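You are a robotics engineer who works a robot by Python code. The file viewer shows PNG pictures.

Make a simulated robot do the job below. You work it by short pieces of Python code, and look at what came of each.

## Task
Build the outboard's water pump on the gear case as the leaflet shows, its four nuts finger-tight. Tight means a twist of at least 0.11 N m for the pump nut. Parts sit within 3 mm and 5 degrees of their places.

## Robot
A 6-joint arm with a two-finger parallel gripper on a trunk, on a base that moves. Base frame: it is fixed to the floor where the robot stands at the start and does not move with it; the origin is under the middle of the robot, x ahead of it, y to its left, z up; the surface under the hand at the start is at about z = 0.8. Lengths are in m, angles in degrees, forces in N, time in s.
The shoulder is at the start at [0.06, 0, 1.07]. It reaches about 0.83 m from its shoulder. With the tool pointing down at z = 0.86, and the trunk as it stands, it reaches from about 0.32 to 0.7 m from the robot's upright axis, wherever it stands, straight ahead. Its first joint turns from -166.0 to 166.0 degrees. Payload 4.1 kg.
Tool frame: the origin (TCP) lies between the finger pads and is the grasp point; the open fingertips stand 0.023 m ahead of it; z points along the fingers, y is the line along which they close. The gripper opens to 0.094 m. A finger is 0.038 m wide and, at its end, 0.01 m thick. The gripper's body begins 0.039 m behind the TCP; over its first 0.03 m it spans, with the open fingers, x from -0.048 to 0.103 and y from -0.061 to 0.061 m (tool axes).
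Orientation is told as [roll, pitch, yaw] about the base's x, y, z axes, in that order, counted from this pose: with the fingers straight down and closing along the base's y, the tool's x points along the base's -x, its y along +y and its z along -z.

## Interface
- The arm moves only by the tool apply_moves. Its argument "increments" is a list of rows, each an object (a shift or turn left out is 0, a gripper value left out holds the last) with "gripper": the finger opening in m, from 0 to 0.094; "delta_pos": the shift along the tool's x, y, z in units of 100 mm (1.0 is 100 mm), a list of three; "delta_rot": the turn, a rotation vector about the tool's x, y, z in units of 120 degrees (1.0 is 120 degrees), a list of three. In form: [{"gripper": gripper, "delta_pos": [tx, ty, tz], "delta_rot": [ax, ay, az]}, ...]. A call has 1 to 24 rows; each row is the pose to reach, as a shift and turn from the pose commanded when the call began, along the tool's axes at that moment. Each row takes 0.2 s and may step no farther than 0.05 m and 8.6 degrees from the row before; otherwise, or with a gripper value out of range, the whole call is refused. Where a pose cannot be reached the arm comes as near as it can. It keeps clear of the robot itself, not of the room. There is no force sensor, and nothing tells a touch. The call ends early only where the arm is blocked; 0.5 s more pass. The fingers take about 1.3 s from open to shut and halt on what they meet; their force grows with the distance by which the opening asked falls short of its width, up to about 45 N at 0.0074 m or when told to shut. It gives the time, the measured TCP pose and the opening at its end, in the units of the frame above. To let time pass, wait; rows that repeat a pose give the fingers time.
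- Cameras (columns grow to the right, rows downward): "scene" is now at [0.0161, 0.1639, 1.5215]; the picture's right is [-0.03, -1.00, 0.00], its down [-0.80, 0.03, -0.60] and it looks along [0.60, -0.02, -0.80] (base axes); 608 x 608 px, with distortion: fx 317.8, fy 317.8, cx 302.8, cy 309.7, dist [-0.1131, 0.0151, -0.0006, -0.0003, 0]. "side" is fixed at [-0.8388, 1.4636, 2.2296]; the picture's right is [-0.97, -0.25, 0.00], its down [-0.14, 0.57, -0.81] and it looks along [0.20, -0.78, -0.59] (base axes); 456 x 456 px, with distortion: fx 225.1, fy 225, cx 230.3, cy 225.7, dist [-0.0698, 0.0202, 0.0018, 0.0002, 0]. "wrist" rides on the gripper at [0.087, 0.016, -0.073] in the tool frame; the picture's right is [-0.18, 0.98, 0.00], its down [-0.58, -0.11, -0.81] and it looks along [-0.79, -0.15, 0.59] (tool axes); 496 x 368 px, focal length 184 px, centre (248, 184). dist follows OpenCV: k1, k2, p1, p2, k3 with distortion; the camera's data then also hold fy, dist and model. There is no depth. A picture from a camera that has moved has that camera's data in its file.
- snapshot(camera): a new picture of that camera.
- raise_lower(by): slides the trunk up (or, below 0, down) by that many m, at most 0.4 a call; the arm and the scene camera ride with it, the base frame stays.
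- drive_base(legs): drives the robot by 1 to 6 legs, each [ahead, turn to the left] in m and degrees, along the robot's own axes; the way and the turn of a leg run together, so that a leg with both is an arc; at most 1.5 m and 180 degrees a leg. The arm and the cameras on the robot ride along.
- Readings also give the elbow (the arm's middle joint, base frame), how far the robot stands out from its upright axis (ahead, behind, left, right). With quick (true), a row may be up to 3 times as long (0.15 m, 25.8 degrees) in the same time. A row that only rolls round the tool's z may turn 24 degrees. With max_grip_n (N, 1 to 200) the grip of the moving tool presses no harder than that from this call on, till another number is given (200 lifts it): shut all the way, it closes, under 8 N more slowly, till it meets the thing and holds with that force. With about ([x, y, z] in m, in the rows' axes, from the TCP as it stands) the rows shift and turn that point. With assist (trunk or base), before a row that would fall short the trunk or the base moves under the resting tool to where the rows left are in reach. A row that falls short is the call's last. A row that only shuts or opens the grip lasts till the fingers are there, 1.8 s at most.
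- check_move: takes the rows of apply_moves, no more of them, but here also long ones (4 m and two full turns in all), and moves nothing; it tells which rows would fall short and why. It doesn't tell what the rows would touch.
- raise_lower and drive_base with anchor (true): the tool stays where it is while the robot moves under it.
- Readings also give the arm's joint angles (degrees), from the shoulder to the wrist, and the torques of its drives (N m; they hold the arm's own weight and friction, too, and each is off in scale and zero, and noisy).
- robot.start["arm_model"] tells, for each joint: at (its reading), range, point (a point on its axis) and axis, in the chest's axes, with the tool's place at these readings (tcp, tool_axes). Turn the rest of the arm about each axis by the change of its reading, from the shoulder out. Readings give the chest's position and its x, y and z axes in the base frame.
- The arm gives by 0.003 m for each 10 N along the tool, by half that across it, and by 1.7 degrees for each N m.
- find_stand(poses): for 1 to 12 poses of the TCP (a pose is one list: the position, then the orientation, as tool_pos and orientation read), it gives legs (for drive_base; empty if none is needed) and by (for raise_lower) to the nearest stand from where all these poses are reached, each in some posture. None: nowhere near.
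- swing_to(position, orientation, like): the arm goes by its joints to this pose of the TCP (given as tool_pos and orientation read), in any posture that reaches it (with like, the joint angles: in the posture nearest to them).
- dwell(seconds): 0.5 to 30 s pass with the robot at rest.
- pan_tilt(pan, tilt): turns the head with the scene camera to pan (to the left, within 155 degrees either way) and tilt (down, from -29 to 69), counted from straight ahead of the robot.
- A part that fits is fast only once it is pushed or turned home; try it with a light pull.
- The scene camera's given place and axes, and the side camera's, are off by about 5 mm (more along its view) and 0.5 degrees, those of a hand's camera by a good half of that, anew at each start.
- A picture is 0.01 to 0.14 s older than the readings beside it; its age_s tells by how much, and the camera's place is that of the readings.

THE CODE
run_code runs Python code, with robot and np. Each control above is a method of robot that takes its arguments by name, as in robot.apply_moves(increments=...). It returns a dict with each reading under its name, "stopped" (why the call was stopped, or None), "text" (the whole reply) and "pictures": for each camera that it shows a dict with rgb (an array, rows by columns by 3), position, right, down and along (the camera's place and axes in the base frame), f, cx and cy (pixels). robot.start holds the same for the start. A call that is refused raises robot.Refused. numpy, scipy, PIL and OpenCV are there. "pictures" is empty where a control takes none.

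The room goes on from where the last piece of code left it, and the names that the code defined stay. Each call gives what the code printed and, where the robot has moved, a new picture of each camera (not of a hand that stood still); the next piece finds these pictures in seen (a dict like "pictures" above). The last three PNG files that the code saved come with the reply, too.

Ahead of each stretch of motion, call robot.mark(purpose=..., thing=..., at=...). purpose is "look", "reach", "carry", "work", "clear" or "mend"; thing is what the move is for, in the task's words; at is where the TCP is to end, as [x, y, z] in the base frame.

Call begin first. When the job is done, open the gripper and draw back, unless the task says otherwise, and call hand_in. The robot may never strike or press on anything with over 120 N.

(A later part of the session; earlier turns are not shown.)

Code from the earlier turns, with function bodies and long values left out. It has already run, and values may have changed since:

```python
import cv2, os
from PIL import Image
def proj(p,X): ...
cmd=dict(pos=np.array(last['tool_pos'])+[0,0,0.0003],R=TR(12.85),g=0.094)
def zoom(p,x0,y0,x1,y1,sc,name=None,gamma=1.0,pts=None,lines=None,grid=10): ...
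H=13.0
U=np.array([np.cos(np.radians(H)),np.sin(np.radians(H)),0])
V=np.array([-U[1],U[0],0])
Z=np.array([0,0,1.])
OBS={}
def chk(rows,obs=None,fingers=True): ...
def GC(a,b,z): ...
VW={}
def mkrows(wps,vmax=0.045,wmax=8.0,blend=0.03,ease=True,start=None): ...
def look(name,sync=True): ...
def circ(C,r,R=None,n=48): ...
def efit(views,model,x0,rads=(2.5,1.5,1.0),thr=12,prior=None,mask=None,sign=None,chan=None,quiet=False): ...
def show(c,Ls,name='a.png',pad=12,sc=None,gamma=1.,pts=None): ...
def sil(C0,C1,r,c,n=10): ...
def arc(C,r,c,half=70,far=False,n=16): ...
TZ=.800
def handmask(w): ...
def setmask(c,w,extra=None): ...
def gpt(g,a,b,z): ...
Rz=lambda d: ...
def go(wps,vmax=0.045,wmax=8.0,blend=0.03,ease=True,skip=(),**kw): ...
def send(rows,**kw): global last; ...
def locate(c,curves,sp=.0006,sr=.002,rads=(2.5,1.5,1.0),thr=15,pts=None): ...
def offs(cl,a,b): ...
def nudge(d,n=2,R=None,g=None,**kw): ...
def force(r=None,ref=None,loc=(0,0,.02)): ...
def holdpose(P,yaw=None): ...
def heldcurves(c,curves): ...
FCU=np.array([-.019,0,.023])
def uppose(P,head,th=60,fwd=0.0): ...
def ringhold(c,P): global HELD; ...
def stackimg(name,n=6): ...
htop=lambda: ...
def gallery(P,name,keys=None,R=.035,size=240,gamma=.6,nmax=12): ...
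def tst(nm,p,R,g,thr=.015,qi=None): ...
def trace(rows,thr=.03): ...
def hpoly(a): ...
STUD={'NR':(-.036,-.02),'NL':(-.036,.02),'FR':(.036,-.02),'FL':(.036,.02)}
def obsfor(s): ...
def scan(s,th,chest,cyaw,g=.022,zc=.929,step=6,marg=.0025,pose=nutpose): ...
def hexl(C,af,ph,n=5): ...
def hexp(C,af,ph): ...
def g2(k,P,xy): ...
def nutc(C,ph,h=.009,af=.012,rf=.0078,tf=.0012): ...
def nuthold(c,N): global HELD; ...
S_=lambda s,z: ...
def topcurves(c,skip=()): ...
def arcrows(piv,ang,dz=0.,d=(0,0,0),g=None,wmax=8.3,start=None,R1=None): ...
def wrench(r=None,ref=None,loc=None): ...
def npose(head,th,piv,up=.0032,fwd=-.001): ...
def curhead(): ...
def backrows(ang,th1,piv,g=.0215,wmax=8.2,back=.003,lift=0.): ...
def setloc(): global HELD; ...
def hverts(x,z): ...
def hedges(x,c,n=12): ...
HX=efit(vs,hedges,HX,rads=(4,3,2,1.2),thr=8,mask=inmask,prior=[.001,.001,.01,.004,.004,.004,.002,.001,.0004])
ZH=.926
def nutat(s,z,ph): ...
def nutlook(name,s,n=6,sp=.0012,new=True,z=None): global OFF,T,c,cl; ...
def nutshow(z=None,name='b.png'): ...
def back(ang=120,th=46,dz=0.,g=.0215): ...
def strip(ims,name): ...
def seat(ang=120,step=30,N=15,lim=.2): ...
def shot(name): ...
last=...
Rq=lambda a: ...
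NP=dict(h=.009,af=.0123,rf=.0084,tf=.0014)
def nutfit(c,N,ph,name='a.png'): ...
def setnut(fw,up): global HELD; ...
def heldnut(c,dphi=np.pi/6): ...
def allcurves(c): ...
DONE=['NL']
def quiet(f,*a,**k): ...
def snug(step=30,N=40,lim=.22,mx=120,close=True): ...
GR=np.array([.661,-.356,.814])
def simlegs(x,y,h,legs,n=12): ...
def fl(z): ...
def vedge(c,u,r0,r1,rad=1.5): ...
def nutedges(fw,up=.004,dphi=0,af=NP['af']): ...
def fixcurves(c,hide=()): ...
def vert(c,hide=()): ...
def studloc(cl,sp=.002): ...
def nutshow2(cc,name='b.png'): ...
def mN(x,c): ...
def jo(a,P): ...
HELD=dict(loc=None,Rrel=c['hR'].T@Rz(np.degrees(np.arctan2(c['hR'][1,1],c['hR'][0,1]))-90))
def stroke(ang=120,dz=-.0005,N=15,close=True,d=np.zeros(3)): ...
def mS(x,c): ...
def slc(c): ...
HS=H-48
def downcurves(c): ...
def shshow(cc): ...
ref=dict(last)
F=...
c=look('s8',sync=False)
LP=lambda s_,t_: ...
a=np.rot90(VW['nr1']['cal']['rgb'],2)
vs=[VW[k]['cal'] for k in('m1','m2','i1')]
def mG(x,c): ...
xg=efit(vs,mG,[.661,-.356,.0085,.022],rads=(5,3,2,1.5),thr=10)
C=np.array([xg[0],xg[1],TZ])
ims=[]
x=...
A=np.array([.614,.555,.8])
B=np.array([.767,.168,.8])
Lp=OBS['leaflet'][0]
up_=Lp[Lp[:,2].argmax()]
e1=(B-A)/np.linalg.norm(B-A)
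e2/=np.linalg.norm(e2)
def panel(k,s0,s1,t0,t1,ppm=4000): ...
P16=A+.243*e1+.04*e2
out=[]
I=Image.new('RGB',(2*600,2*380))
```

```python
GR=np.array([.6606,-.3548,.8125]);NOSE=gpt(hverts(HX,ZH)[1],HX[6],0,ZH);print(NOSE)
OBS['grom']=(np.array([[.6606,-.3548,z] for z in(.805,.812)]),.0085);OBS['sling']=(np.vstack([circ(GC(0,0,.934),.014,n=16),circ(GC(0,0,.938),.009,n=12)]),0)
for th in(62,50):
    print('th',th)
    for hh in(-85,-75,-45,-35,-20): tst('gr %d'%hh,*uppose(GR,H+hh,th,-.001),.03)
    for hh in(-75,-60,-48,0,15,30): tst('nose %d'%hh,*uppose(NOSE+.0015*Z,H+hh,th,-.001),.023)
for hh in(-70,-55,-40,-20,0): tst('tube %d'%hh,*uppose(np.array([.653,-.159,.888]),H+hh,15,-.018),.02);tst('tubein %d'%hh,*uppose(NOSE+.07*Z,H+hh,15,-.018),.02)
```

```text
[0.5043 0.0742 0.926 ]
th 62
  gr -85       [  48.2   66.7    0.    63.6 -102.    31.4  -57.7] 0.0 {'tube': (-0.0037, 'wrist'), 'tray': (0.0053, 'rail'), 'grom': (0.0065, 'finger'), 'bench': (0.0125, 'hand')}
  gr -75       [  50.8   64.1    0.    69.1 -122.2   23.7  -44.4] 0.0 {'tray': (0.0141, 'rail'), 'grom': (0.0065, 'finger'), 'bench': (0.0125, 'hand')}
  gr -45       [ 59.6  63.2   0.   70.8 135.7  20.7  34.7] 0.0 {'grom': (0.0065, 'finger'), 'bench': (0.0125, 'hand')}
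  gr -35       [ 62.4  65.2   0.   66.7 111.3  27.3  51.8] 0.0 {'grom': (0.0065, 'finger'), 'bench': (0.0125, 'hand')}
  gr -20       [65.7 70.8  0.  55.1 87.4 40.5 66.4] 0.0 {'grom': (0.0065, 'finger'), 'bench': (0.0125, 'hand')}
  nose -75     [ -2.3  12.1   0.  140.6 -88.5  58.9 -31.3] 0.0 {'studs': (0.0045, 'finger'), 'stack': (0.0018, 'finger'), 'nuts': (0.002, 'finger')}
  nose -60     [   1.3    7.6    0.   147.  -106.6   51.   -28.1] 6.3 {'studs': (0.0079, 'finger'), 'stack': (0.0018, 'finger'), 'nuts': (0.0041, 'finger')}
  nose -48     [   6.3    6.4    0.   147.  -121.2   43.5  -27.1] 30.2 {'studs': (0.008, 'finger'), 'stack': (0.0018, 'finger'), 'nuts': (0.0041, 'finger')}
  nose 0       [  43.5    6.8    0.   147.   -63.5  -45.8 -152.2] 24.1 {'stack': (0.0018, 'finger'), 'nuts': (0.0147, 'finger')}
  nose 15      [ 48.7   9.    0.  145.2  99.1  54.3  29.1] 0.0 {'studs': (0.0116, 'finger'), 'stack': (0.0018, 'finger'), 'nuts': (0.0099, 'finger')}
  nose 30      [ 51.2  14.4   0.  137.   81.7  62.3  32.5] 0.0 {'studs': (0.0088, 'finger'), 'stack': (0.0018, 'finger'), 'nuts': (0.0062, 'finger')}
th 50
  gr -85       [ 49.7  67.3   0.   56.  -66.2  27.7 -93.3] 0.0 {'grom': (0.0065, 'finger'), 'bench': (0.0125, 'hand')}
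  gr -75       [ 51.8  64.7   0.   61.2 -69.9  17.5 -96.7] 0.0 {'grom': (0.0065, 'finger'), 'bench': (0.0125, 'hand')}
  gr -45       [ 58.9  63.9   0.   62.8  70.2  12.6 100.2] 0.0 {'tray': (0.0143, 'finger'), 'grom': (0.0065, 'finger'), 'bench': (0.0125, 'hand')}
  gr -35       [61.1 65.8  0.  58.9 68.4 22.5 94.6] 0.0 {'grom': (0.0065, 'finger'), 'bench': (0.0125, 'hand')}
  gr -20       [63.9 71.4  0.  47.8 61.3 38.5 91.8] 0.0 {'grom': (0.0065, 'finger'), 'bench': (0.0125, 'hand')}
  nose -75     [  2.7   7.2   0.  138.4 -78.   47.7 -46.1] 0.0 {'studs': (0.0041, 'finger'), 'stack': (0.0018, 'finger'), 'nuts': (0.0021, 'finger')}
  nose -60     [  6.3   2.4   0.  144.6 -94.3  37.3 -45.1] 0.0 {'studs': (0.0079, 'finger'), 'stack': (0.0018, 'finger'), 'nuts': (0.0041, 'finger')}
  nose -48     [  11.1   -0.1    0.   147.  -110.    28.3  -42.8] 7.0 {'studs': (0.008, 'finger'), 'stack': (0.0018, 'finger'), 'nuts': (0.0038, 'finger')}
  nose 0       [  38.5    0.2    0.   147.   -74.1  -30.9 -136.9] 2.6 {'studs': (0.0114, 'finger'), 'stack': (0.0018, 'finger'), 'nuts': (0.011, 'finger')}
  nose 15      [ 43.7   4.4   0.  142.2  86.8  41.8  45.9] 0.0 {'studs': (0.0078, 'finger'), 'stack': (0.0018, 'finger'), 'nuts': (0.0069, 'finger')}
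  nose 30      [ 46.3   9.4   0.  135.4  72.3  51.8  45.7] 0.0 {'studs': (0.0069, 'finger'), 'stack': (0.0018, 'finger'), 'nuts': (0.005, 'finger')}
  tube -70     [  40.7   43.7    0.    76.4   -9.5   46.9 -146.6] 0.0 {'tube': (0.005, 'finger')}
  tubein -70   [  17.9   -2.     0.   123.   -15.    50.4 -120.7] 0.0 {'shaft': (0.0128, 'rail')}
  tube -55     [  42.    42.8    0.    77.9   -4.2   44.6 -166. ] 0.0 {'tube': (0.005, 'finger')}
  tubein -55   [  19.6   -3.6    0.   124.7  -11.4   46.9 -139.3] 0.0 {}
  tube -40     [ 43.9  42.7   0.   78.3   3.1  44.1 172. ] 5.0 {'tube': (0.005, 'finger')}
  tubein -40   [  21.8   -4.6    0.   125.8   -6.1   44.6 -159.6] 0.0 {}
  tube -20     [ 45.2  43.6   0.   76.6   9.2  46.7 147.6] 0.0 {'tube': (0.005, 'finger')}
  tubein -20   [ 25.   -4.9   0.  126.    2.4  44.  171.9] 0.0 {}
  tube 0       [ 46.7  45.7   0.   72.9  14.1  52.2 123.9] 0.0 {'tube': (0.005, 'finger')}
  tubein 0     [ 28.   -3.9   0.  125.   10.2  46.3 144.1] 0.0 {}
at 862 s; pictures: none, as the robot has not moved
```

```python
TH=59;HG=H-73
Cn=cmd['pos']+cmd['R']@FCU+.003*Z;print(Cn,curhead()+180-H)
r0=(cmd['pos']+.003*Z,cmd['R'].copy(),0);r1=(r0[0],r0[1],.033)
hd=Rz(HS)@[1,0,0]
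wps=[(r0[0]+.022*Z-.004*hd,r0[1],.033),uppose(GC(-.032,.026,.962),H-58,61)+(.033,),uppose(GC(-.064,-.005,.975),HG,TH)+(.033,),uppose(GC(-.066,-.13,.975),HG,TH)+(.033,),uppose(GR+.075*Z-.03*U+.04*V,HG,TH)+(.033,),uppose(GR+.028*Z,HG,TH,-.004)+(.033,)]
rows=mkrows(wps,vmax=.045,blend=.02,start=dict(pos=r1[0],R=r1[1],g=.033));print(chk([r1]+rows));trace(rows)
tst('gr',*uppose(GR,HG,TH,-.001),.033,thr=.04)
```

```text
[0.5662 0.0877 0.9305] -47.999999999999986
rows 20 ik 0 q end [  51.4   59.6    0.    70.7 -113.6   18.6  -54.7] max step 13.9 clear {'tube': (0.042, 'wrist', 19), 'shaft': (0.008, 'finger', 2), 'studs': (0.0085, 'finger', 0), 'stack': (0.0048, 'finger', 0), 'tray': (0.0221, 'finger', 19), 'grom': (0.0247, 'finger', 19), 'nuts': (0.0059, 'finger', 0), 'sling': (0.0025, 'finger', 0), 'bench': (0.0405, 'hand', 19)}
True
0 [-0.009  0.01   0.971] [   5.2    8.4    0.   141.1 -119.5   41.8  -30.3]  {'shaft': (0.0108, 'finger'), 'studs': (0.0119, 'finger'), 'stack': (0.0175, 'finger'), 'nuts': (0.0111, 'finger'), 'sling': (0.0095, 'finger')}
1 [-0.019  0.02   0.983] [   2.3    5.3    0.   141.7 -110.1   43.6  -35.8]  {'shaft': (0.008, 'finger'), 'studs': (0.0199, 'finger'), 'nuts': (0.0217, 'finger'), 'sling': (0.0216, 'finger')}
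2 [-0.039  0.031  0.991] [ -2.4   3.3   0.  142.  -96.2  49.4 -40.5]  {'shaft': (0.0122, 'finger'), 'studs': (0.0258, 'finger'), 'nuts': (0.0285, 'finger')}
3 [-0.055  0.017  0.998] [ -1.2   2.2   0.  140.9 -88.2  52.4 -44. ]  {'shaft': (0.0132, 'finger')}
4 [-0.066 -0.004  1.003] [  2.3   1.7   0.  139.5 -84.   53.6 -46.6]  {'shaft': (0.0291, 'finger')}
5 [-0.068 -0.047  1.003] [ 10.7   2.4   0.  138.6 -90.2  48.4 -47.2]  {'shaft': (0.0259, 'body')}
6 [-0.068 -0.09   1.003] [ 18.8   4.3   0.  136.4 -96.4  43.3 -47.3]  {}
7 [-0.067 -0.133  0.999] [  26.     7.7    0.   133.  -102.7   38.8  -46.2]  {}
8 [-0.063 -0.174  0.987] [  31.7   13.1    0.   128.4 -109.7   35.6  -43.1]  {}
9 [-0.058 -0.215  0.974] [  36.7   18.8    0.   123.  -115.6   32.8  -40.7]  {}
10 [-0.054 -0.257  0.961] [  40.9   24.6    0.   116.6 -120.1   30.2  -39.2]  {}
11 [-0.049 -0.298  0.948] [  44.5   30.5    0.   109.5 -123.1   27.6  -39. ]  {}
12 [-0.045 -0.339  0.935] [  47.6   36.6    0.   101.4 -124.4   24.8  -40.2]  {}
13 [-0.04  -0.38   0.923] [  50.3   42.9    0.    92.2 -123.3   21.7  -43.4]  {}
14 [-0.029 -0.414  0.901] [  51.5   50.4    0.    82.3 -120.    19.7  -48. ]  {}
15 [-0.017 -0.428  0.883] [  51.5   55.5    0.    76.1 -116.9   19.2  -51.2]  {}
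16 [-0.012 -0.435  0.874] [  51.4   58.1    0.    72.6 -114.9   18.8  -53.3]  {'tray': (0.0274, 'finger'), 'grom': (0.029, 'finger')}
17 [-0.01  -0.438  0.87 ] [  51.4   59.2    0.    71.2 -113.9   18.7  -54.3]  {'tray': (0.0234, 'finger'), 'grom': (0.0257, 'finger')}
18 [-0.009 -0.439  0.869] [  51.4   59.6    0.    70.7 -113.6   18.6  -54.7]  {'tray': (0.0221, 'finger'), 'grom': (0.0247, 'finger')}
  gr           [  51.5   63.6    0.    68.3 -117.9   19.3  -50.2] 0.0 {'tube': (0.0321, 'wrist'), 'tray': (0.0151, 'finger'), 'grom': (0.008, 'finger'), 'bench': (0.0125, 'hand')}
at 862 s; pictures: none, as the robot has not moved
```

```python
robot.mark(purpose='clear',thing='slinger ring',at=list(wps[1][0]))
send([r0,r1])
robot.mark(purpose='reach',thing='grommet',at=list(uppose(GR,HG,TH)[0]))
send(rows)
c=look('gr1');c=stackimg('gr1',3)
x=efit([c],lambda x,c:[circ([x[0],x[1],.820],x[2]),circ([x[0],x[1],.820],x[3])],[GR[0],GR[1],.0085,.005],rads=(4,3,2,1.2))
P=np.array([x[0],x[1],.82]);show(c,[circ(P,x[2]),circ(P,x[3]),(circ(P-.02*Z,x[2]),1)],'a.png',pad=15)
```

```text
t 863.4 cmd [0.5571 0.0942 0.9582] err mm [ 0.5 -0.1 -3.1] deg [ 0.  0. -0.] w 0.0327 tau [-1.0, -10.79, 0.04, -5.55, -0.33, 0.98, 0.09] chest z 1.0228 stopped None
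t 867.5 cmd [ 0.6537 -0.3427  0.8686] err mm [-0.1  0.2 -2.3] deg [-0.1  0.3 -0.3] w 0.0327 tau [-1.22, -23.04, -0.09, -7.62, -0.39, 0.63, 0.13] chest z 1.0228 stopped None
look gr1 true-cmd mm [-0.2 -1.  -1.5] deg [-0.07  0.27 -0.38]
fit [0.66064, -0.35591, 0.00859, 0.00536] n 94 med px 0.2 sd mm [0.07 0.06 0.09 0.05]
show a.png origin 229 141 sc 14
at 868 s; pictures: scene, wrist, side, a.png
```

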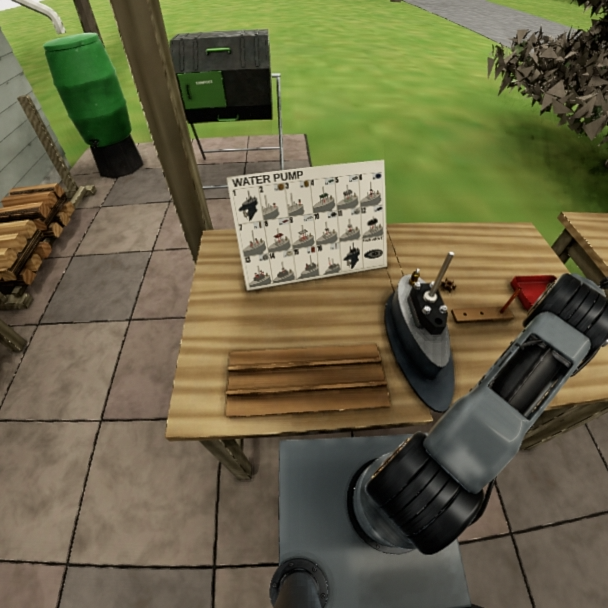

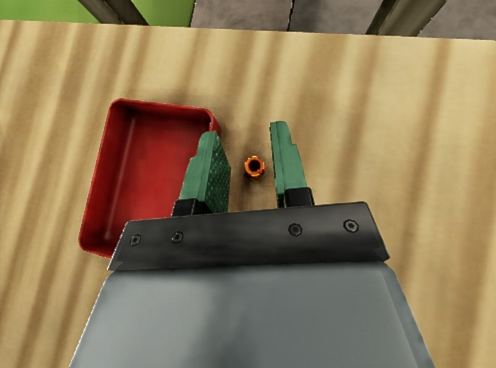

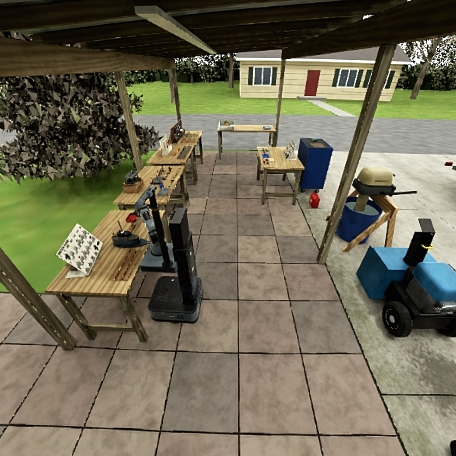

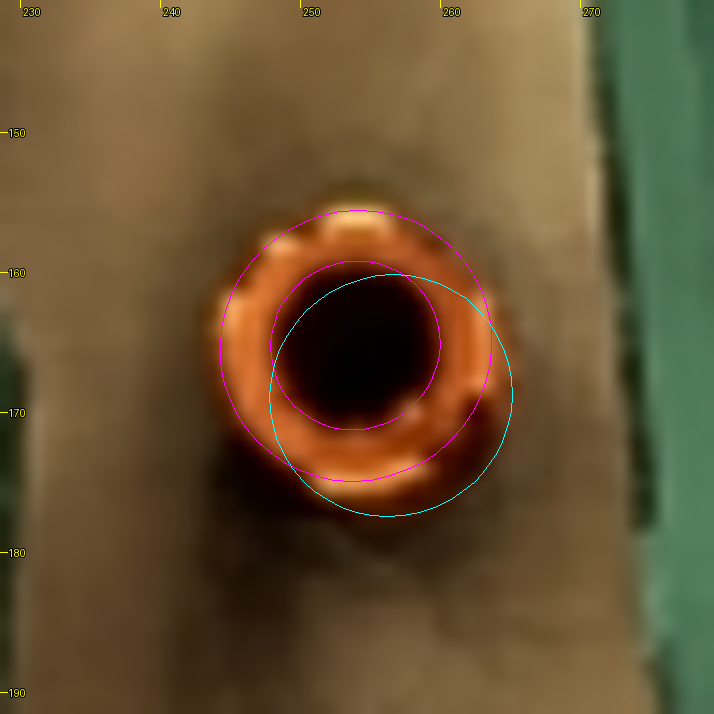

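```python
GR=np.r_[P[:2],.8125]
go([uppose(GR+.008*Z,HG,TH,0)+(.03,),uppose(GR,HG,TH,.0002)+(.03,)],vmax=.014);force()
c=look('gr2',sync=False)
def gfit(c,z,P):
    x=efit([c],lambda x,c:[circ([x[0],x[1],z],x[2]),circ([x[0],x[1],z],x[3])],[P[0],P[1],.0086,.0053],rads=(4,3,2,1.2));return np.array([x[0],x[1],z]),x[2:]
P,rr=gfit(c,.82,GR);print((P-(c['hp']+c['hR']@FCU))@Rz(HG));show(c,[circ(P,rr[0]),circ(P,rr[1])],'a.png',pad=20)
```

```text
rows 4 ik 0 q end [  51.7   63.8    0.    67.8 -117.4   19.   -50.8] max step 2.5 clear {'tube': (0.0335, 'wrist', 3), 'tray': (0.0163, 'finger', 3), 'grom': (0.006, 'finger', 3), 'bench': (0.0125, 'hand', 3)}
t 868.9 cmd [ 0.6558 -0.3475  0.8406] err mm [-0.8 -0.7 -0.5] deg [ 0. -0. -0.] w 0.0296 tau [-1.11, -23.57, -0.07, -7.37, -0.19, 0.66, 0.06] chest z 1.0228 stopped None
force U,V,Z [ 0.5 -0.8 -1.1] tau res [-0.04 -0.41 -0.21 -0.02  0.14 -0.05]
look gr2 true-cmd mm [-0.3 -0.6  0. ] deg [ 0.01 -0.04 -0.02]
fit [0.66059, -0.35557, 0.00851, 0.00519] n 86 med px 0.3 sd mm [0.07 0.06 0.05 0.07]
[-0.0009  0.0007  0.0075]
show a.png origin 218 134 sc 14
at 869 s; pictures: scene, wrist, side, a.png
```

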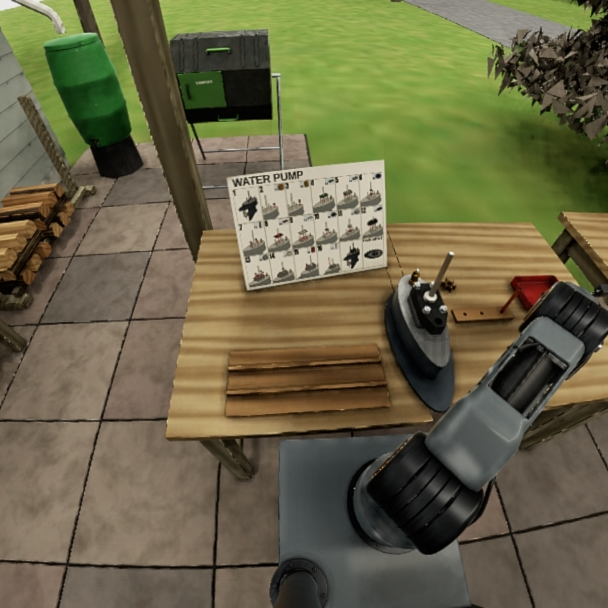

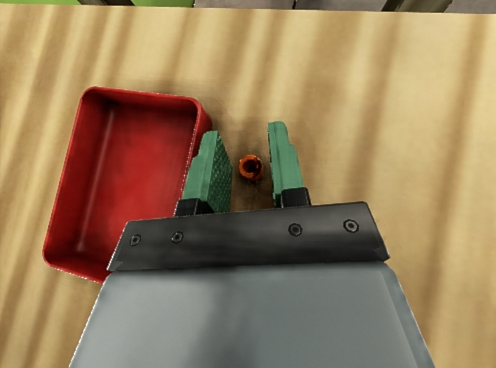

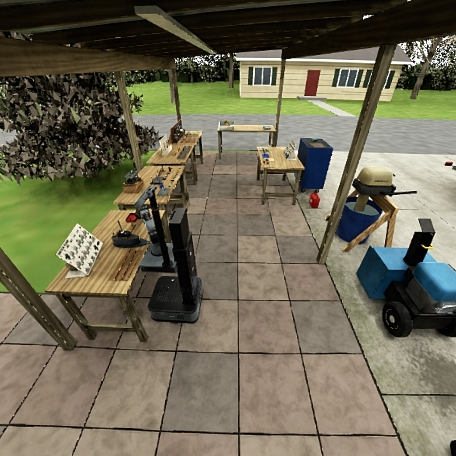

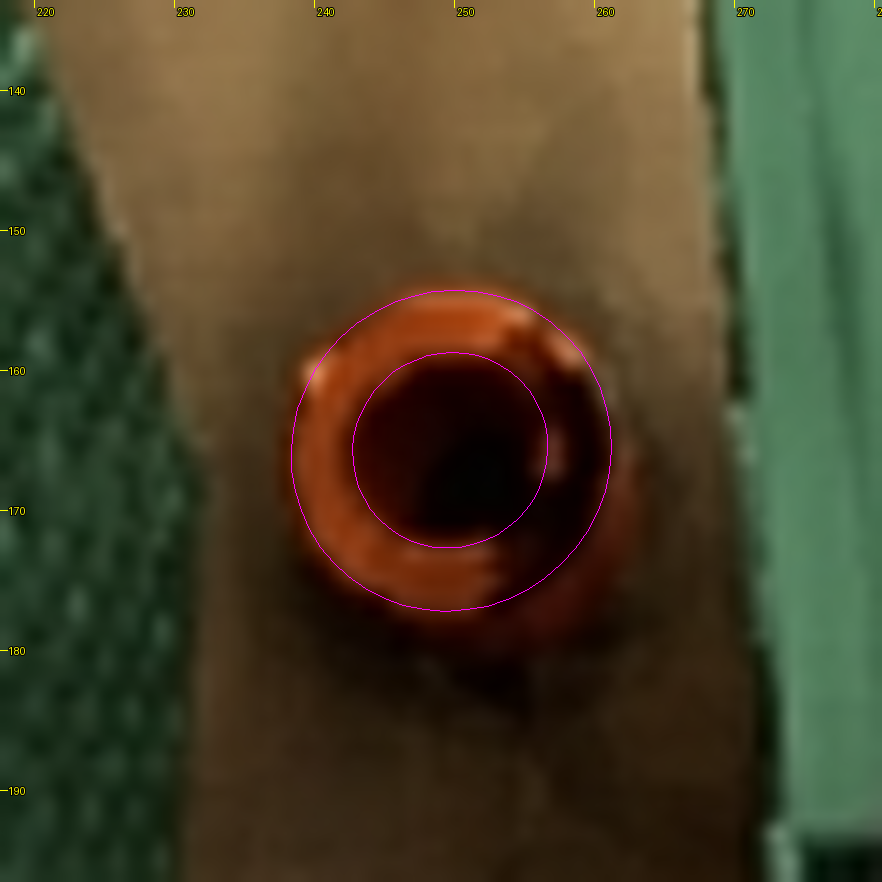

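```python
p=cmd['pos']+Rz(HG)@[-.0008,.0006,-.0008];R=cmd['R'].copy()
send([(p,R,.03),(p,R,0)],max_grip_n=25)
c=look('gr3',sync=False);c=stackimg('gr3',4)
P,rr=gfit(c,.82,P);ringhold(c,P-.02*Z);print((P-(c['hp']+c['hR']@FCU))@Rz(HG))
def grc(c): return heldcurves(c,[circ([0,0,.02],.0053),circ([0,0,.02],.0085),circ([0,0,0],.0085)])
show(c,grc(c),'a.png',pad=15,gamma=.7)
HS=H-66
wps=[holdpose(P+.025*Z,HG),holdpose(P+.085*Z-.035*U+.05*V,HG),holdpose(GC(-.066,-.16,.965),HG),holdpose(GC(-.066,-.03,.96),HS-2),holdpose(NOSE+.008*Z,HS)]
rows=mkrows(wps,vmax=.044,blend=.03);print(chk([(p,R,.017) for p,R,g in rows],{k:v for k,v in OBS.items() if k!='grom'}));trace(rows)
tst('in',*holdpose(NOSE-.0105*Z,HS),.022)
```

```text
t 870.5 cmd [ 0.656  -0.3465  0.8398] err mm [-0.8 -0.6 -0.8] deg [-0. -0. -0.] w 0.0161 tau [-1.07, -23.61, -0.23, -7.04, -0.22, 0.6, 0.06] chest z 1.0228 stopped None
look gr3 true-cmd mm [-1.3 -1.1  0.3] deg [-0.04 -0.03  0.01]
fit [0.65953, -0.35626, 0.00833, 0.00564] n 64 med px 0.32 sd mm [0.1  0.08 0.09 0.1 ]
ring in hand [-0.0293  0.0001  0.0292]
[ 0.     -0.0001  0.008 ]
show a.png origin 224 138 sc 14
rows 17 ik 0 q end [  0.8   3.8   0.  144.3 -93.9  50.3 -37.9] max step 9.4 clear {'tube': (0.0359, 'wrist', 0), 'shaft': (0.0297, 'rail', 12), 'studs': (0.0138, 'finger', 16), 'stack': (0.0203, 'finger', 16), 'tray': (0.0245, 'finger', 0), 'nuts': (0.0135, 'finger', 16), 'sling': (0.0353, 'finger', 16), 'bench': (0.0244, 'hand', 0)}
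True
0 [-0.008 -0.443  0.853] [  51.6   62.2    0.    68.7 -115.5   18.7  -52.8]  {'tray': (0.0249, 'finger'), 'grom': (0.0061, 'finger'), 'bench': (0.0244, 'hand')}
1 [-0.01  -0.442  0.879] [  51.7   58.5    0.    70.8 -111.3   18.   -57.3]  {}
2 [-0.024 -0.422  0.911] [  51.7   50.6    0.    79.7 -114.3   18.5  -54.1]  {}
3 [-0.04  -0.395  0.939] [  51.3   42.7    0.    89.1 -117.6   19.4  -50.4]  {}
4 [-0.048 -0.358  0.954] [  49.4   36.1    0.    98.1 -120.    21.8  -46.4]  {}
5 [-0.052 -0.317  0.964] [  46.5   30.1    0.   106.4 -120.3   24.7  -43.8]  {}
6 [-0.056 -0.276  0.974] [  43.1   24.4    0.   113.8 -118.5   27.6  -43.1]  {}
7 [-0.06  -0.235  0.984] [  39.2   18.8    0.   120.4 -115.    30.3  -43.7]  {}
8 [-0.064 -0.194  0.994] [  34.6   13.3    0.   126.2 -110.1   33.2  -45.3]  {}
9 [-0.068 -0.153  1.003] [  29.1    8.4    0.   131.1 -104.4   36.6  -47.2]  {}
10 [-0.069 -0.111  1.004] [  22.9    4.7    0.   135.7 -101.1   39.7  -46.8]  {}
11 [-0.069 -0.068  1.002] [ 15.8   2.    0.  139.4 -97.4  43.3 -46.2]  {}
12 [-0.07  -0.026  0.999] [  8.    0.4   0.  142.1 -93.2  47.2 -45.1]  {'shaft': (0.0297, 'rail')}
13 [-0.069 -0.005  0.987] [  3.8   1.7   0.  143.5 -93.2  49.1 -41.6]  {'studs': (0.0239, 'finger'), 'nuts': (0.0255, 'finger')}
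14 [-0.068  0.005  0.979] [  1.9   3.    0.  144.1 -93.7  49.9 -39.2]  {'studs': (0.0201, 'finger'), 'stack': (0.0247, 'finger'), 'nuts': (0.02, 'finger')}
15 [-0.068  0.008  0.975] [  1.1   3.6   0.  144.3 -93.9  50.2 -38.2]  {'studs': (0.0156, 'finger'), 'stack': (0.0214, 'finger'), 'nuts': (0.0153, 'finger')}
16 [-0.067  0.01   0.974] [  0.8   3.8   0.  144.3 -93.9  50.3 -37.9]  {'studs': (0.0142, 'finger'), 'stack': (0.0203, 'finger'), 'nuts': (0.0137, 'finger')}
  in           [  0.8   7.4   0.  144.8 -97.3  50.7 -32.6] 0.0 {'studs': (0.0079, 'finger'), 'stack': (0.0018, 'finger'), 'nuts': (0.0039, 'finger')}
at 871 s; pictures: scene, wrist, side, a.png
```

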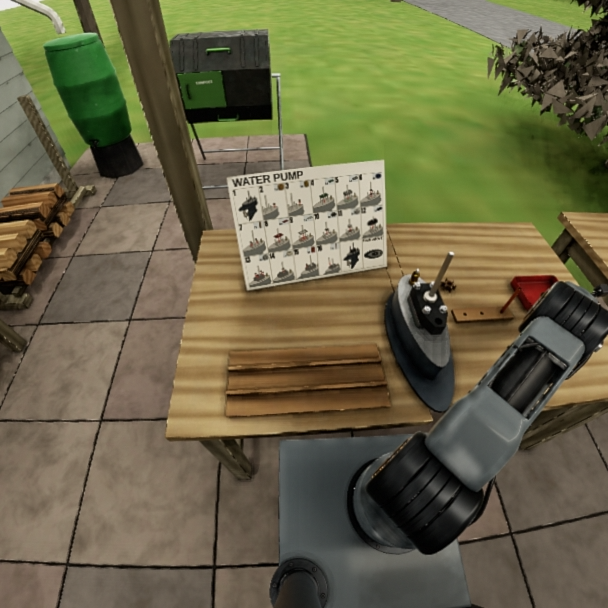

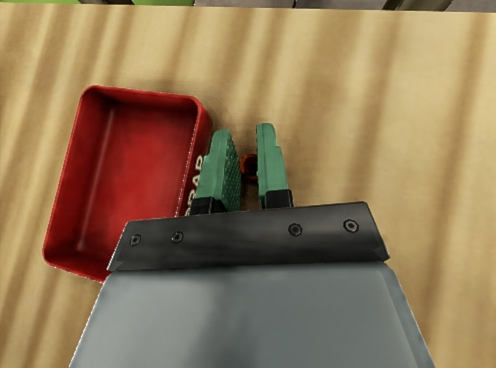

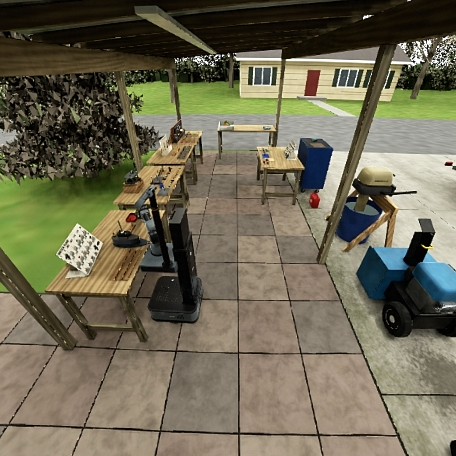

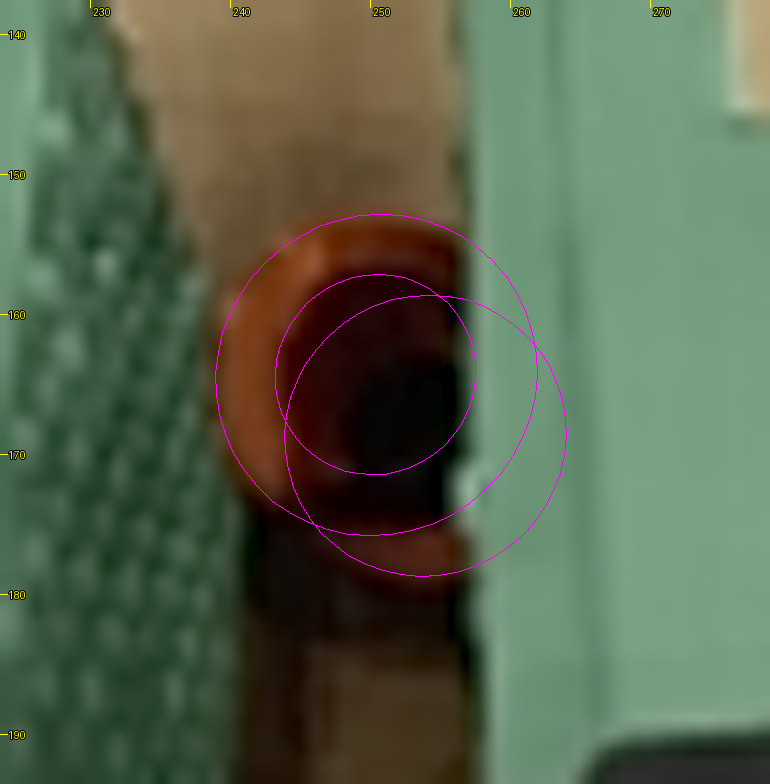

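```python
HELD['loc']=HELD['loc']+HELD['Rrel']@[-.0004,0,0]
OBS.pop('grom')
wps[-1]=holdpose(NOSE+.009*Z,HS)
rows=mkrows(wps,vmax=.044,blend=.03);assert chk([(p,R,.017) for p,R,g in rows])
robot.mark(purpose='carry',thing='grommet into the housing',at=list(holdpose(NOSE-.0105*Z,HS)[0]))
send(rows);ref=dict(last);force()
c=look('gr4',sync=False);c=stackimg('gr4',6);setmask(c,last['gripper_width'],[np.vstack(grc(c))])
def downcurves(c):
    L=hedges(HX,c)+sil(GC(0,0,.94),GC(0,0,1.0),.006,c,10)+[circ(GC(0,0,ZH+.0078),.0141,n=24)]
    for k in STUD: L+=[circ(S_(k,ZH+.0007),NP['rf'],n=16)]
    return L
cl=locate(c,downcurves,sp=.002,thr=10,rads=(4,2.5,1.5,1));offs(cl,HX[6]+HX[0],.0007)
show(cl,downcurves(cl)+[(L,1) for L in grc(cl)],'a.png',pad=10,gamma=.55)
zoom(cl,230,140,275,195,14,'b.png',gamma=.45,lines=[(proj(cl,L),0) for L in hedges(HX,cl)]+[(proj(cl,L),1) for L in grc(cl)])
```

```text
rows 17 ik 0 q end [  0.9   3.6   0.  144.3 -93.8  50.3 -38.2] max step 9.3 clear {'tube': (0.0359, 'wrist', 0), 'shaft': (0.0296, 'rail', 12), 'studs': (0.0145, 'finger', 16), 'stack': (0.0213, 'finger', 16), 'tray': (0.0245, 'finger', 0), 'nuts': (0.0144, 'finger', 16), 'sling': (0.0355, 'finger', 16), 'bench': (0.0244, 'hand', 0)}
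t 874.2 cmd [0.4986 0.0819 0.9751] err mm [0.6 0.5 0.3] deg [-0.3 -0.2  0.1] w 0.0161 tau [-1.14, -7.98, -0.15, -5.76, -0.42, 0.89, 0.06] chest z 1.0228 stopped None
force U,V,Z [ 0.4 -0.  -1.2] tau res [-0.08  0.64 -0.19 -0.07  0.24 -0.05]
look gr4 true-cmd mm [0.9 0.3 1. ] deg [-0.33 -0.19  0.  ]
locate d mm [-0.02  0.99  0.36] deg [ 0.08 -0.06  0.01] n 79 med px 0.26 sd [0.33 0.15 0.52]
held point z 0.9365  off mm U 1.29 V 0.86
show a.png origin 121 97 sc 5
at 874 s; pictures: scene, wrist, side, a.png, b.png
```

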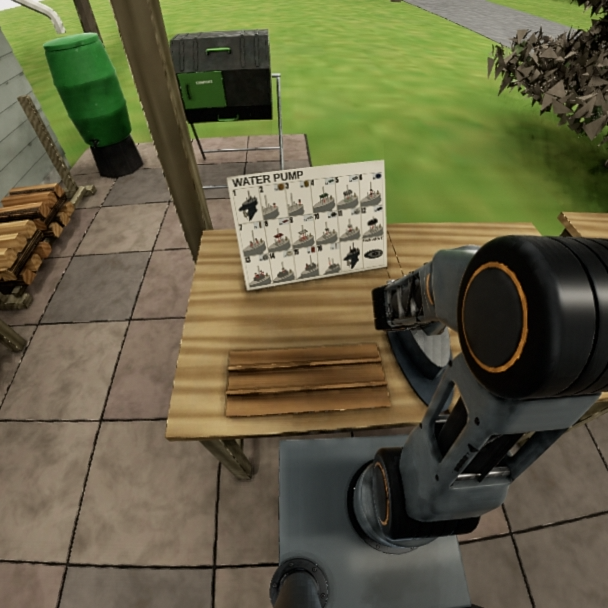

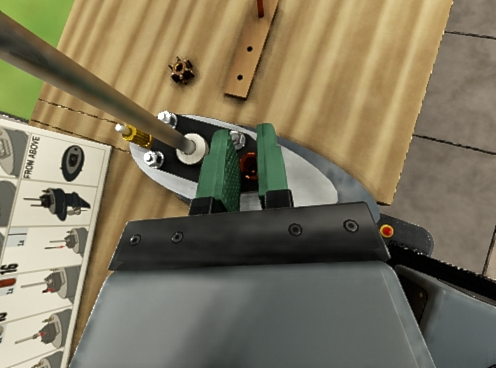

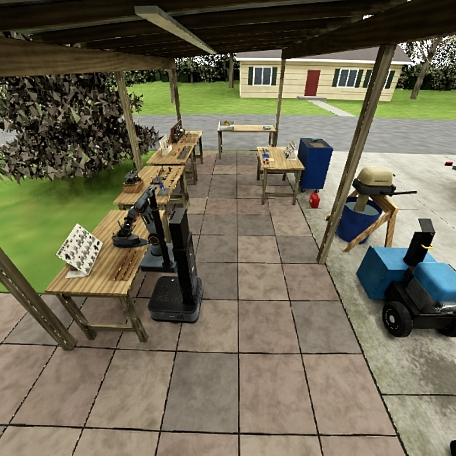

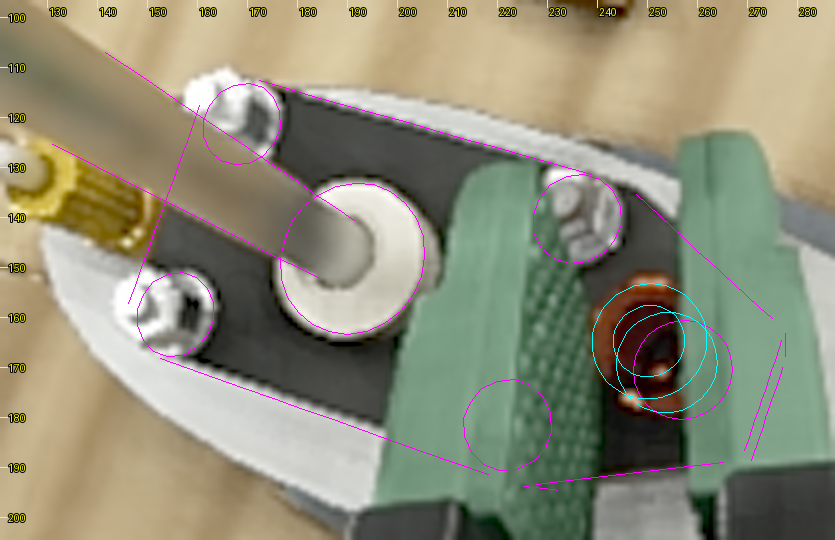

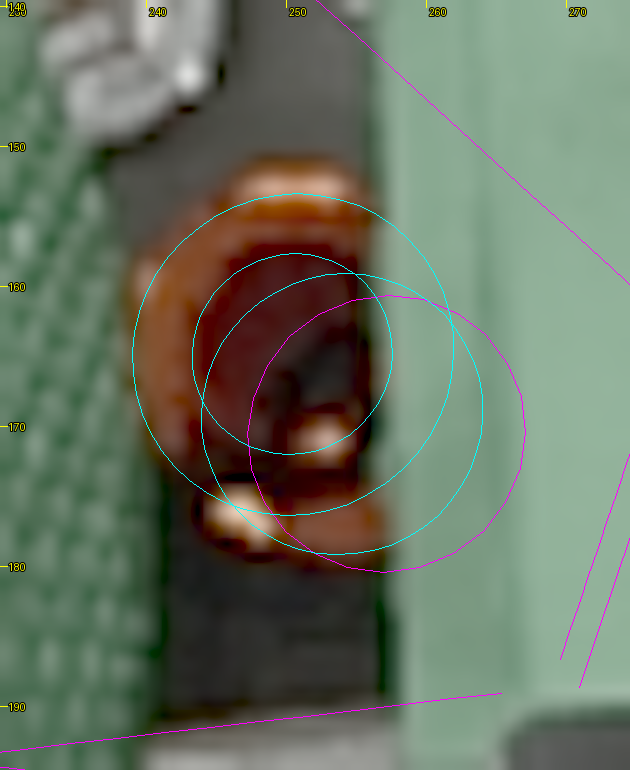

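```python
I=Image.new('RGB',(3*480,640))
for i,k in enumerate(['gr2','gr3','gr4']): I.paste(zoom(VW[k]['cal'],235,145,265,185,16,None,gamma=.6,grid=5),(480*i,0))
I.save('a.png')
for k in['gr2','gr3','gr4']:
    im=VW[k]['cal']['rgb'].astype(float);print(k);print(np.c_[np.arange(148,162),im[148:162,249:253].mean(1).round()].astype(int).tolist());print(np.c_[np.arange(169,184),im[169:184,251:255].mean(1).round()].astype(int).tolist())
```

```text
gr2
[[148, 112, 87, 51], [149, 110, 86, 51], [150, 106, 84, 50], [151, 98, 76, 44], [152, 94, 71, 40], [153, 98, 67, 35], [154, 124, 70, 32], [155, 176, 92, 47], [156, 167, 70, 19], [157, 165, 69, 20], [158, 155, 70, 30], [159, 98, 33, 6], [160, 44, 1, 0], [161, 26, 0, 0]]
[[169, 4, 2, 0], [170, 8, 1, 0], [171, 16, 1, 0], [172, 48, 13, 4], [173, 83, 35, 18], [174, 74, 22, 4], [175, 80, 30, 12], [176, 64, 19, 7], [177, 53, 12, 4], [178, 45, 9, 2], [179, 37, 8, 3], [180, 27, 6, 3], [181, 15, 2, 0], [182, 10, 2, 0], [183, 13, 5, 1]]
gr3
[[148, 77, 58, 33], [149, 68, 50, 27], [150, 63, 46, 24], [151, 66, 48, 26], [152, 72, 47, 25], [153, 72, 36, 16], [154, 57, 16, 1], [155, 55, 15, 2], [156, 50, 15, 8], [157, 24, 0, 0], [158, 14, 0, 0], [159, 15, 1, 1], [160, 14, 1, 1], [161, 13, 1, 1]]
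[[169, 2, 1, 1], [170, 3, 1, 1], [171, 4, 2, 2], [172, 3, 1, 1], [173, 2, 0, 0], [174, 4, 0, 0], [175, 15, 1, 0], [176, 36, 11, 6], [177, 44, 14, 8], [178, 39, 13, 7], [179, 22, 4, 1], [180, 10, 0, 0], [181, 8, 3, 1], [182, 7, 3, 1], [183, 11, 6, 2]]
gr4
[[148, 22, 23, 19], [149, 22, 22, 18], [150, 24, 20, 16], [151, 30, 12, 3], [152, 81, 37, 16], [153, 155, 92, 62], [154, 92, 31, 5], [155, 54, 7, 0], [156, 46, 12, 4], [157, 22, 0, 0], [158, 16, 0, 0], [159, 15, 2, 1], [160, 15, 2, 2], [161, 15, 1, 1]]
[[169, 10, 0, 0], [170, 42, 16, 7], [171, 85, 50, 37], [172, 44, 18, 8], [173, 10, 0, 0], [174, 7, 0, 0], [175, 18, 1, 0], [176, 42, 13, 6], [177, 52, 18, 8], [178, 48, 17, 9], [179, 26, 7, 2], [180, 8, 1, 0], [181, 5, 3, 2], [182, 4, 4, 3], [183, 4, 4, 4]]
at 874 s; pictures: a.png
```

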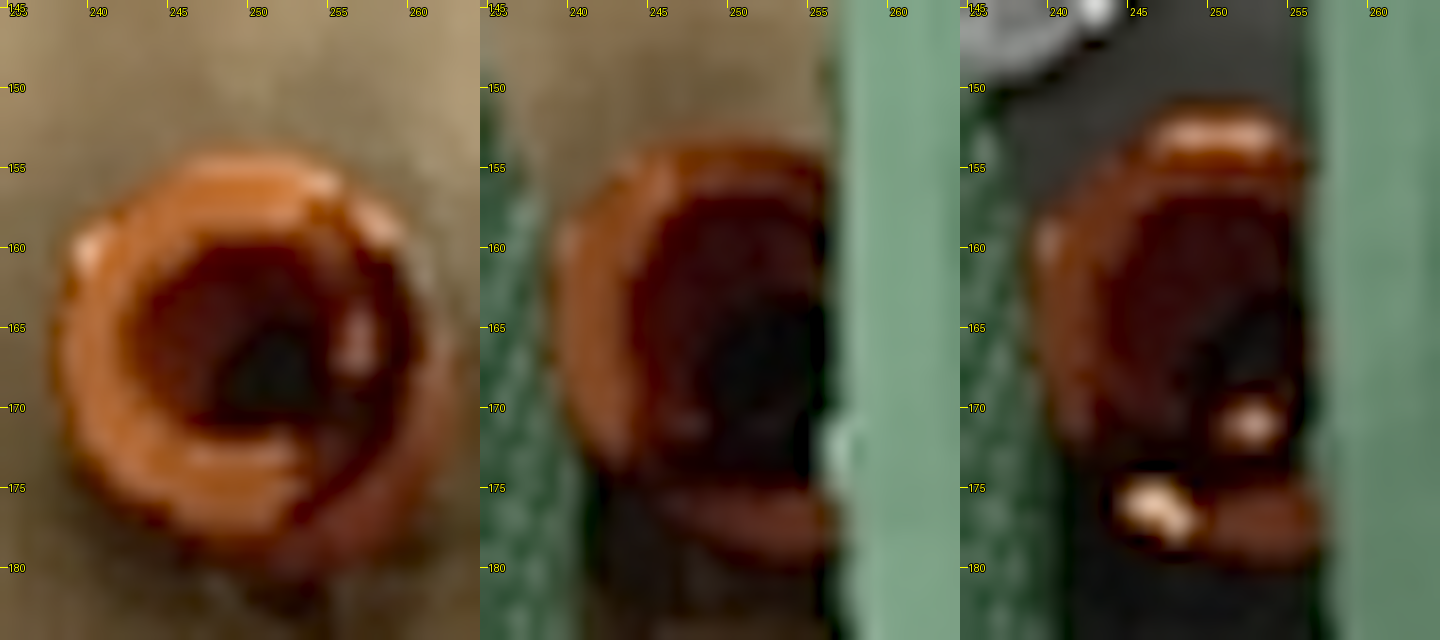

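```python
HELD['loc']=HELD['loc']+HELD['Rrel']@[.0006,0,0]
DN=list(DONE);Aq=[];bq=[]
for k,dn in[('nr1',['NL','FR']),('nr2',['NL','FR']),('nr3',['NL','FR']),('nr6',['NL','FR','NR']),('fl1',['NL','FR','NR']),('fl2',['NL','FR','NR']),('fl3',['NL','FR','NR'])]:
    DONE[:]=dn;c0=dict(VW[k]['cl']);quiet(setmask,c0,.0123,[])
    c3=quiet(locate,c0,vert,sp=.002,thr=10,rads=(3,2,1.5,1))
    x=efit([c3],lambda x,c:[circ([x[0],x[1],ZH+x[3]],x[2],n=32)],[NOSE[0],NOSE[1],.0089,0],rads=(4,3,2,1.2),thr=6,prior=[.002,.002,.001,.001],quiet=True)
    Pk=np.array([x[0],x[1],ZH]);dv=Pk-c3['position'];dv[2]=0;dv/=np.linalg.norm(dv);nn=np.cross(Z,dv)
    print(k,'a,b mm',np.round([(Pk-GC(0,0,ZH))@U*1000,(Pk-GC(0,0,ZH))@V*1000],2),'r',round(x[2]*1000,2),'dz',round(x[3]*1000,2),'view dir',np.round([dv@U,dv@V],2))
    Aq.append([nn@U,nn@V]);bq.append((Pk-GC(0,0,ZH))@nn)
DONE[:]=DN
sol=np.linalg.lstsq(np.array(Aq),np.array(bq),rcond=None)[0];print(sol*1000,(np.array(Aq)@sol-bq)*1000)
```

```text
nr1 a,b mm [-65.12  -0.06] r 8.73 dz -0.18 view dir [-0.36  0.93]
nr2 a,b mm [-65.31  -0.28] r 8.78 dz -0.21 view dir [-0.38  0.92]
nr3 a,b mm [-65.35  -0.09] r 8.73 dz -0.19 view dir [-0.38  0.92]
nr6 a,b mm [-63.28  -0.03] r 8.83 dz 0.16 view dir [ 0.98 -0.19]
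fl1 a,b mm [-64.01   0.87] r 8.63 dz 0.03 view dir [-0.46 -0.89]
fl2 a,b mm [-63.93   0.9 ] r 8.62 dz -0.01 view dir [-0.47 -0.88]
fl3 a,b mm [-64.06   0.93] r 8.61 dz 0.01 view dir [-0.47 -0.88]
[-64.9043  -0.3404] [-0.0988 -0.3486 -0.3164 -0.6113 -0.2452 -0.2803 -0.1432]
at 874 s; pictures: none, as the robot has not moved
```

```python
NOSE=GC(-.0646,.0002,ZH);HX=HX.copy();HX[0]=-.0010;HX[6]=-.0636;HX[1]=-.0002
cl=locate(cl|dict(mask=c['mask']),downcurves,sp=.002,thr=10,rads=(2.5,1.5,1));T=offs(cl,-.0646,.0002)
d=NOSE-T;d[2]=0
p0=cmd['pos'].copy();R=cmd['R'].copy();send([(p0+a*d-b*Z,R,0) for a,b in((.6,.002),(1,.005),(1,.0072))]);force(ref=ref)
def grlook(nm):
    global c,cl,T
    c=look(nm,sync=False);c=stackimg(nm,5);setmask(c,last['gripper_width'],[np.vstack(grc(c))])
    cl=locate(c,downcurves,sp=.002,thr=10,rads=(4,2.5,1.5,1));T=offs(cl,-.0646,.0002)
    show(cl,downcurves(cl)+[(L,1) for L in grc(cl)],'a.png',pad=10,gamma=.55)
    zoom(cl,230,140,275,195,14,'b.png',gamma=.4,lines=[(proj(cl,circ(NOSE,.0088)),0)]+[(proj(cl,L),1) for L in grc(cl)[2:]])
grlook('gr5')
```

```text
locate d mm [-0.2  -0.05  0.17] deg [ 0.04 -0.02  0.03] n 89 med px 0.26 sd [0.33 0.15 0.51]
held point z 0.9366  off mm U 2.55 V 0.83
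t 875.2 cmd [0.4963 0.0805 0.9679] err mm [ 3.1  1.2 -0.4] deg [-0.3 -0.2  0.1] w 0.0161 tau [-0.82, -9.09, -0.05, -5.36, -0.47, 0.84, 0.07] chest z 1.0203 stopped None
force U,V,Z [-0.5  0.8  0.6] tau res [ 0.32 -0.9   0.26 -0.07 -0.07  0.01]
look gr5 true-cmd mm [2.1 0.3 0.4] deg [-0.32 -0.2   0.04]
locate d mm [-0.39  0.83  0.51] deg [ 0.05 -0.02 -0.02] n 91 med px 0.29 sd [0.33 0.15 0.51]
held point z 0.9288  off mm U 0.96 V -0.36
show a.png origin 106 91 sc 4
at 875 s; pictures: scene, wrist, side, a.png, b.png
```

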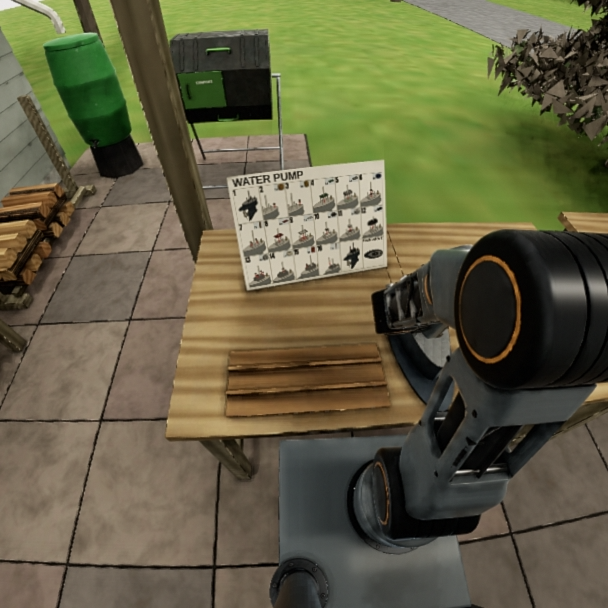

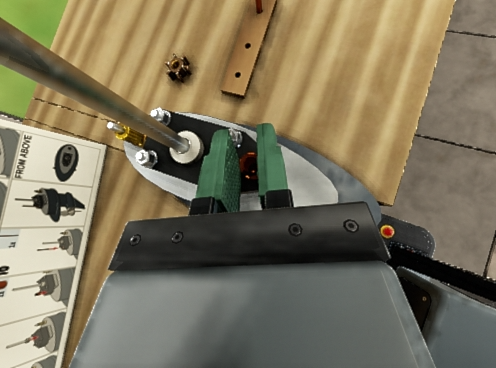

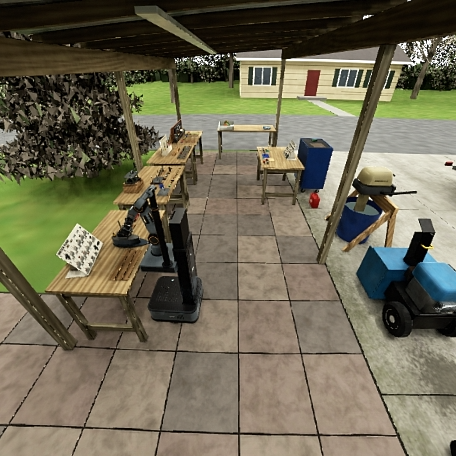

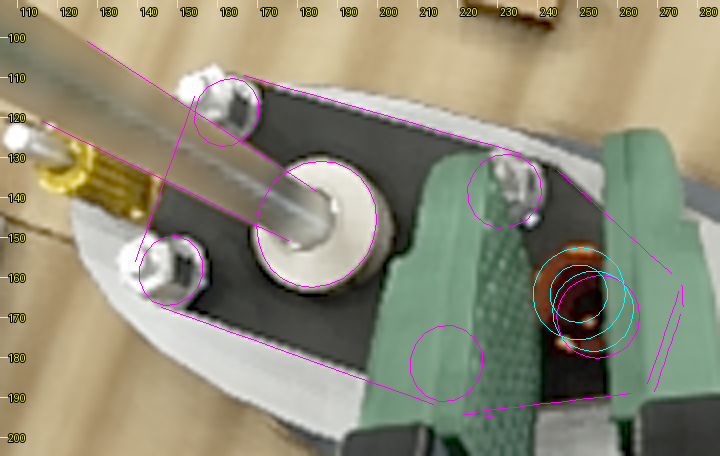

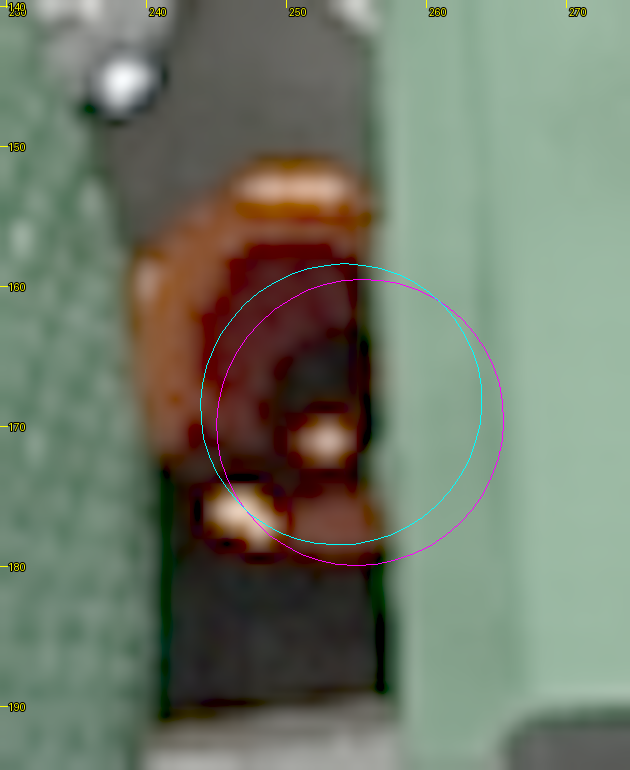

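```python
ref=dict(last);d=-.0009*U+.0003*V
p0=cmd['pos'].copy();send([(p0+a*d-b*Z,R,0) for a,b in((1,.001),(1,.003),(1,.0052))]);force(ref=ref)
grlook('gr6')
```

```text
t 875.9 cmd [0.4953 0.0806 0.9627] err mm [1.6 1.1 1.1] deg [-0.2 -0.3  0.1] w 0.0161 tau [0.02, -6.06, -0.08, -3.6, -0.14, 0.36, 0.03] chest z 1.0205 stopped None
force U,V,Z [-0.8  3.3  6.4] tau res [ 0.84  3.1   1.68  0.32 -0.49 -0.04]
look gr6 true-cmd mm [1.7 0.5 2.2] deg [-0.22 -0.33  0.06]
locate d mm [-0.4   1.35  0.53] deg [ 0.01 -0.04 -0.04] n 99 med px 0.28 sd [0.33 0.14 0.48]
held point z 0.9254  off mm U -0.09 V 0.75
show a.png origin 99 85 sc 4
at 876 s; pictures: scene, wrist, side, a.png, b.png
```

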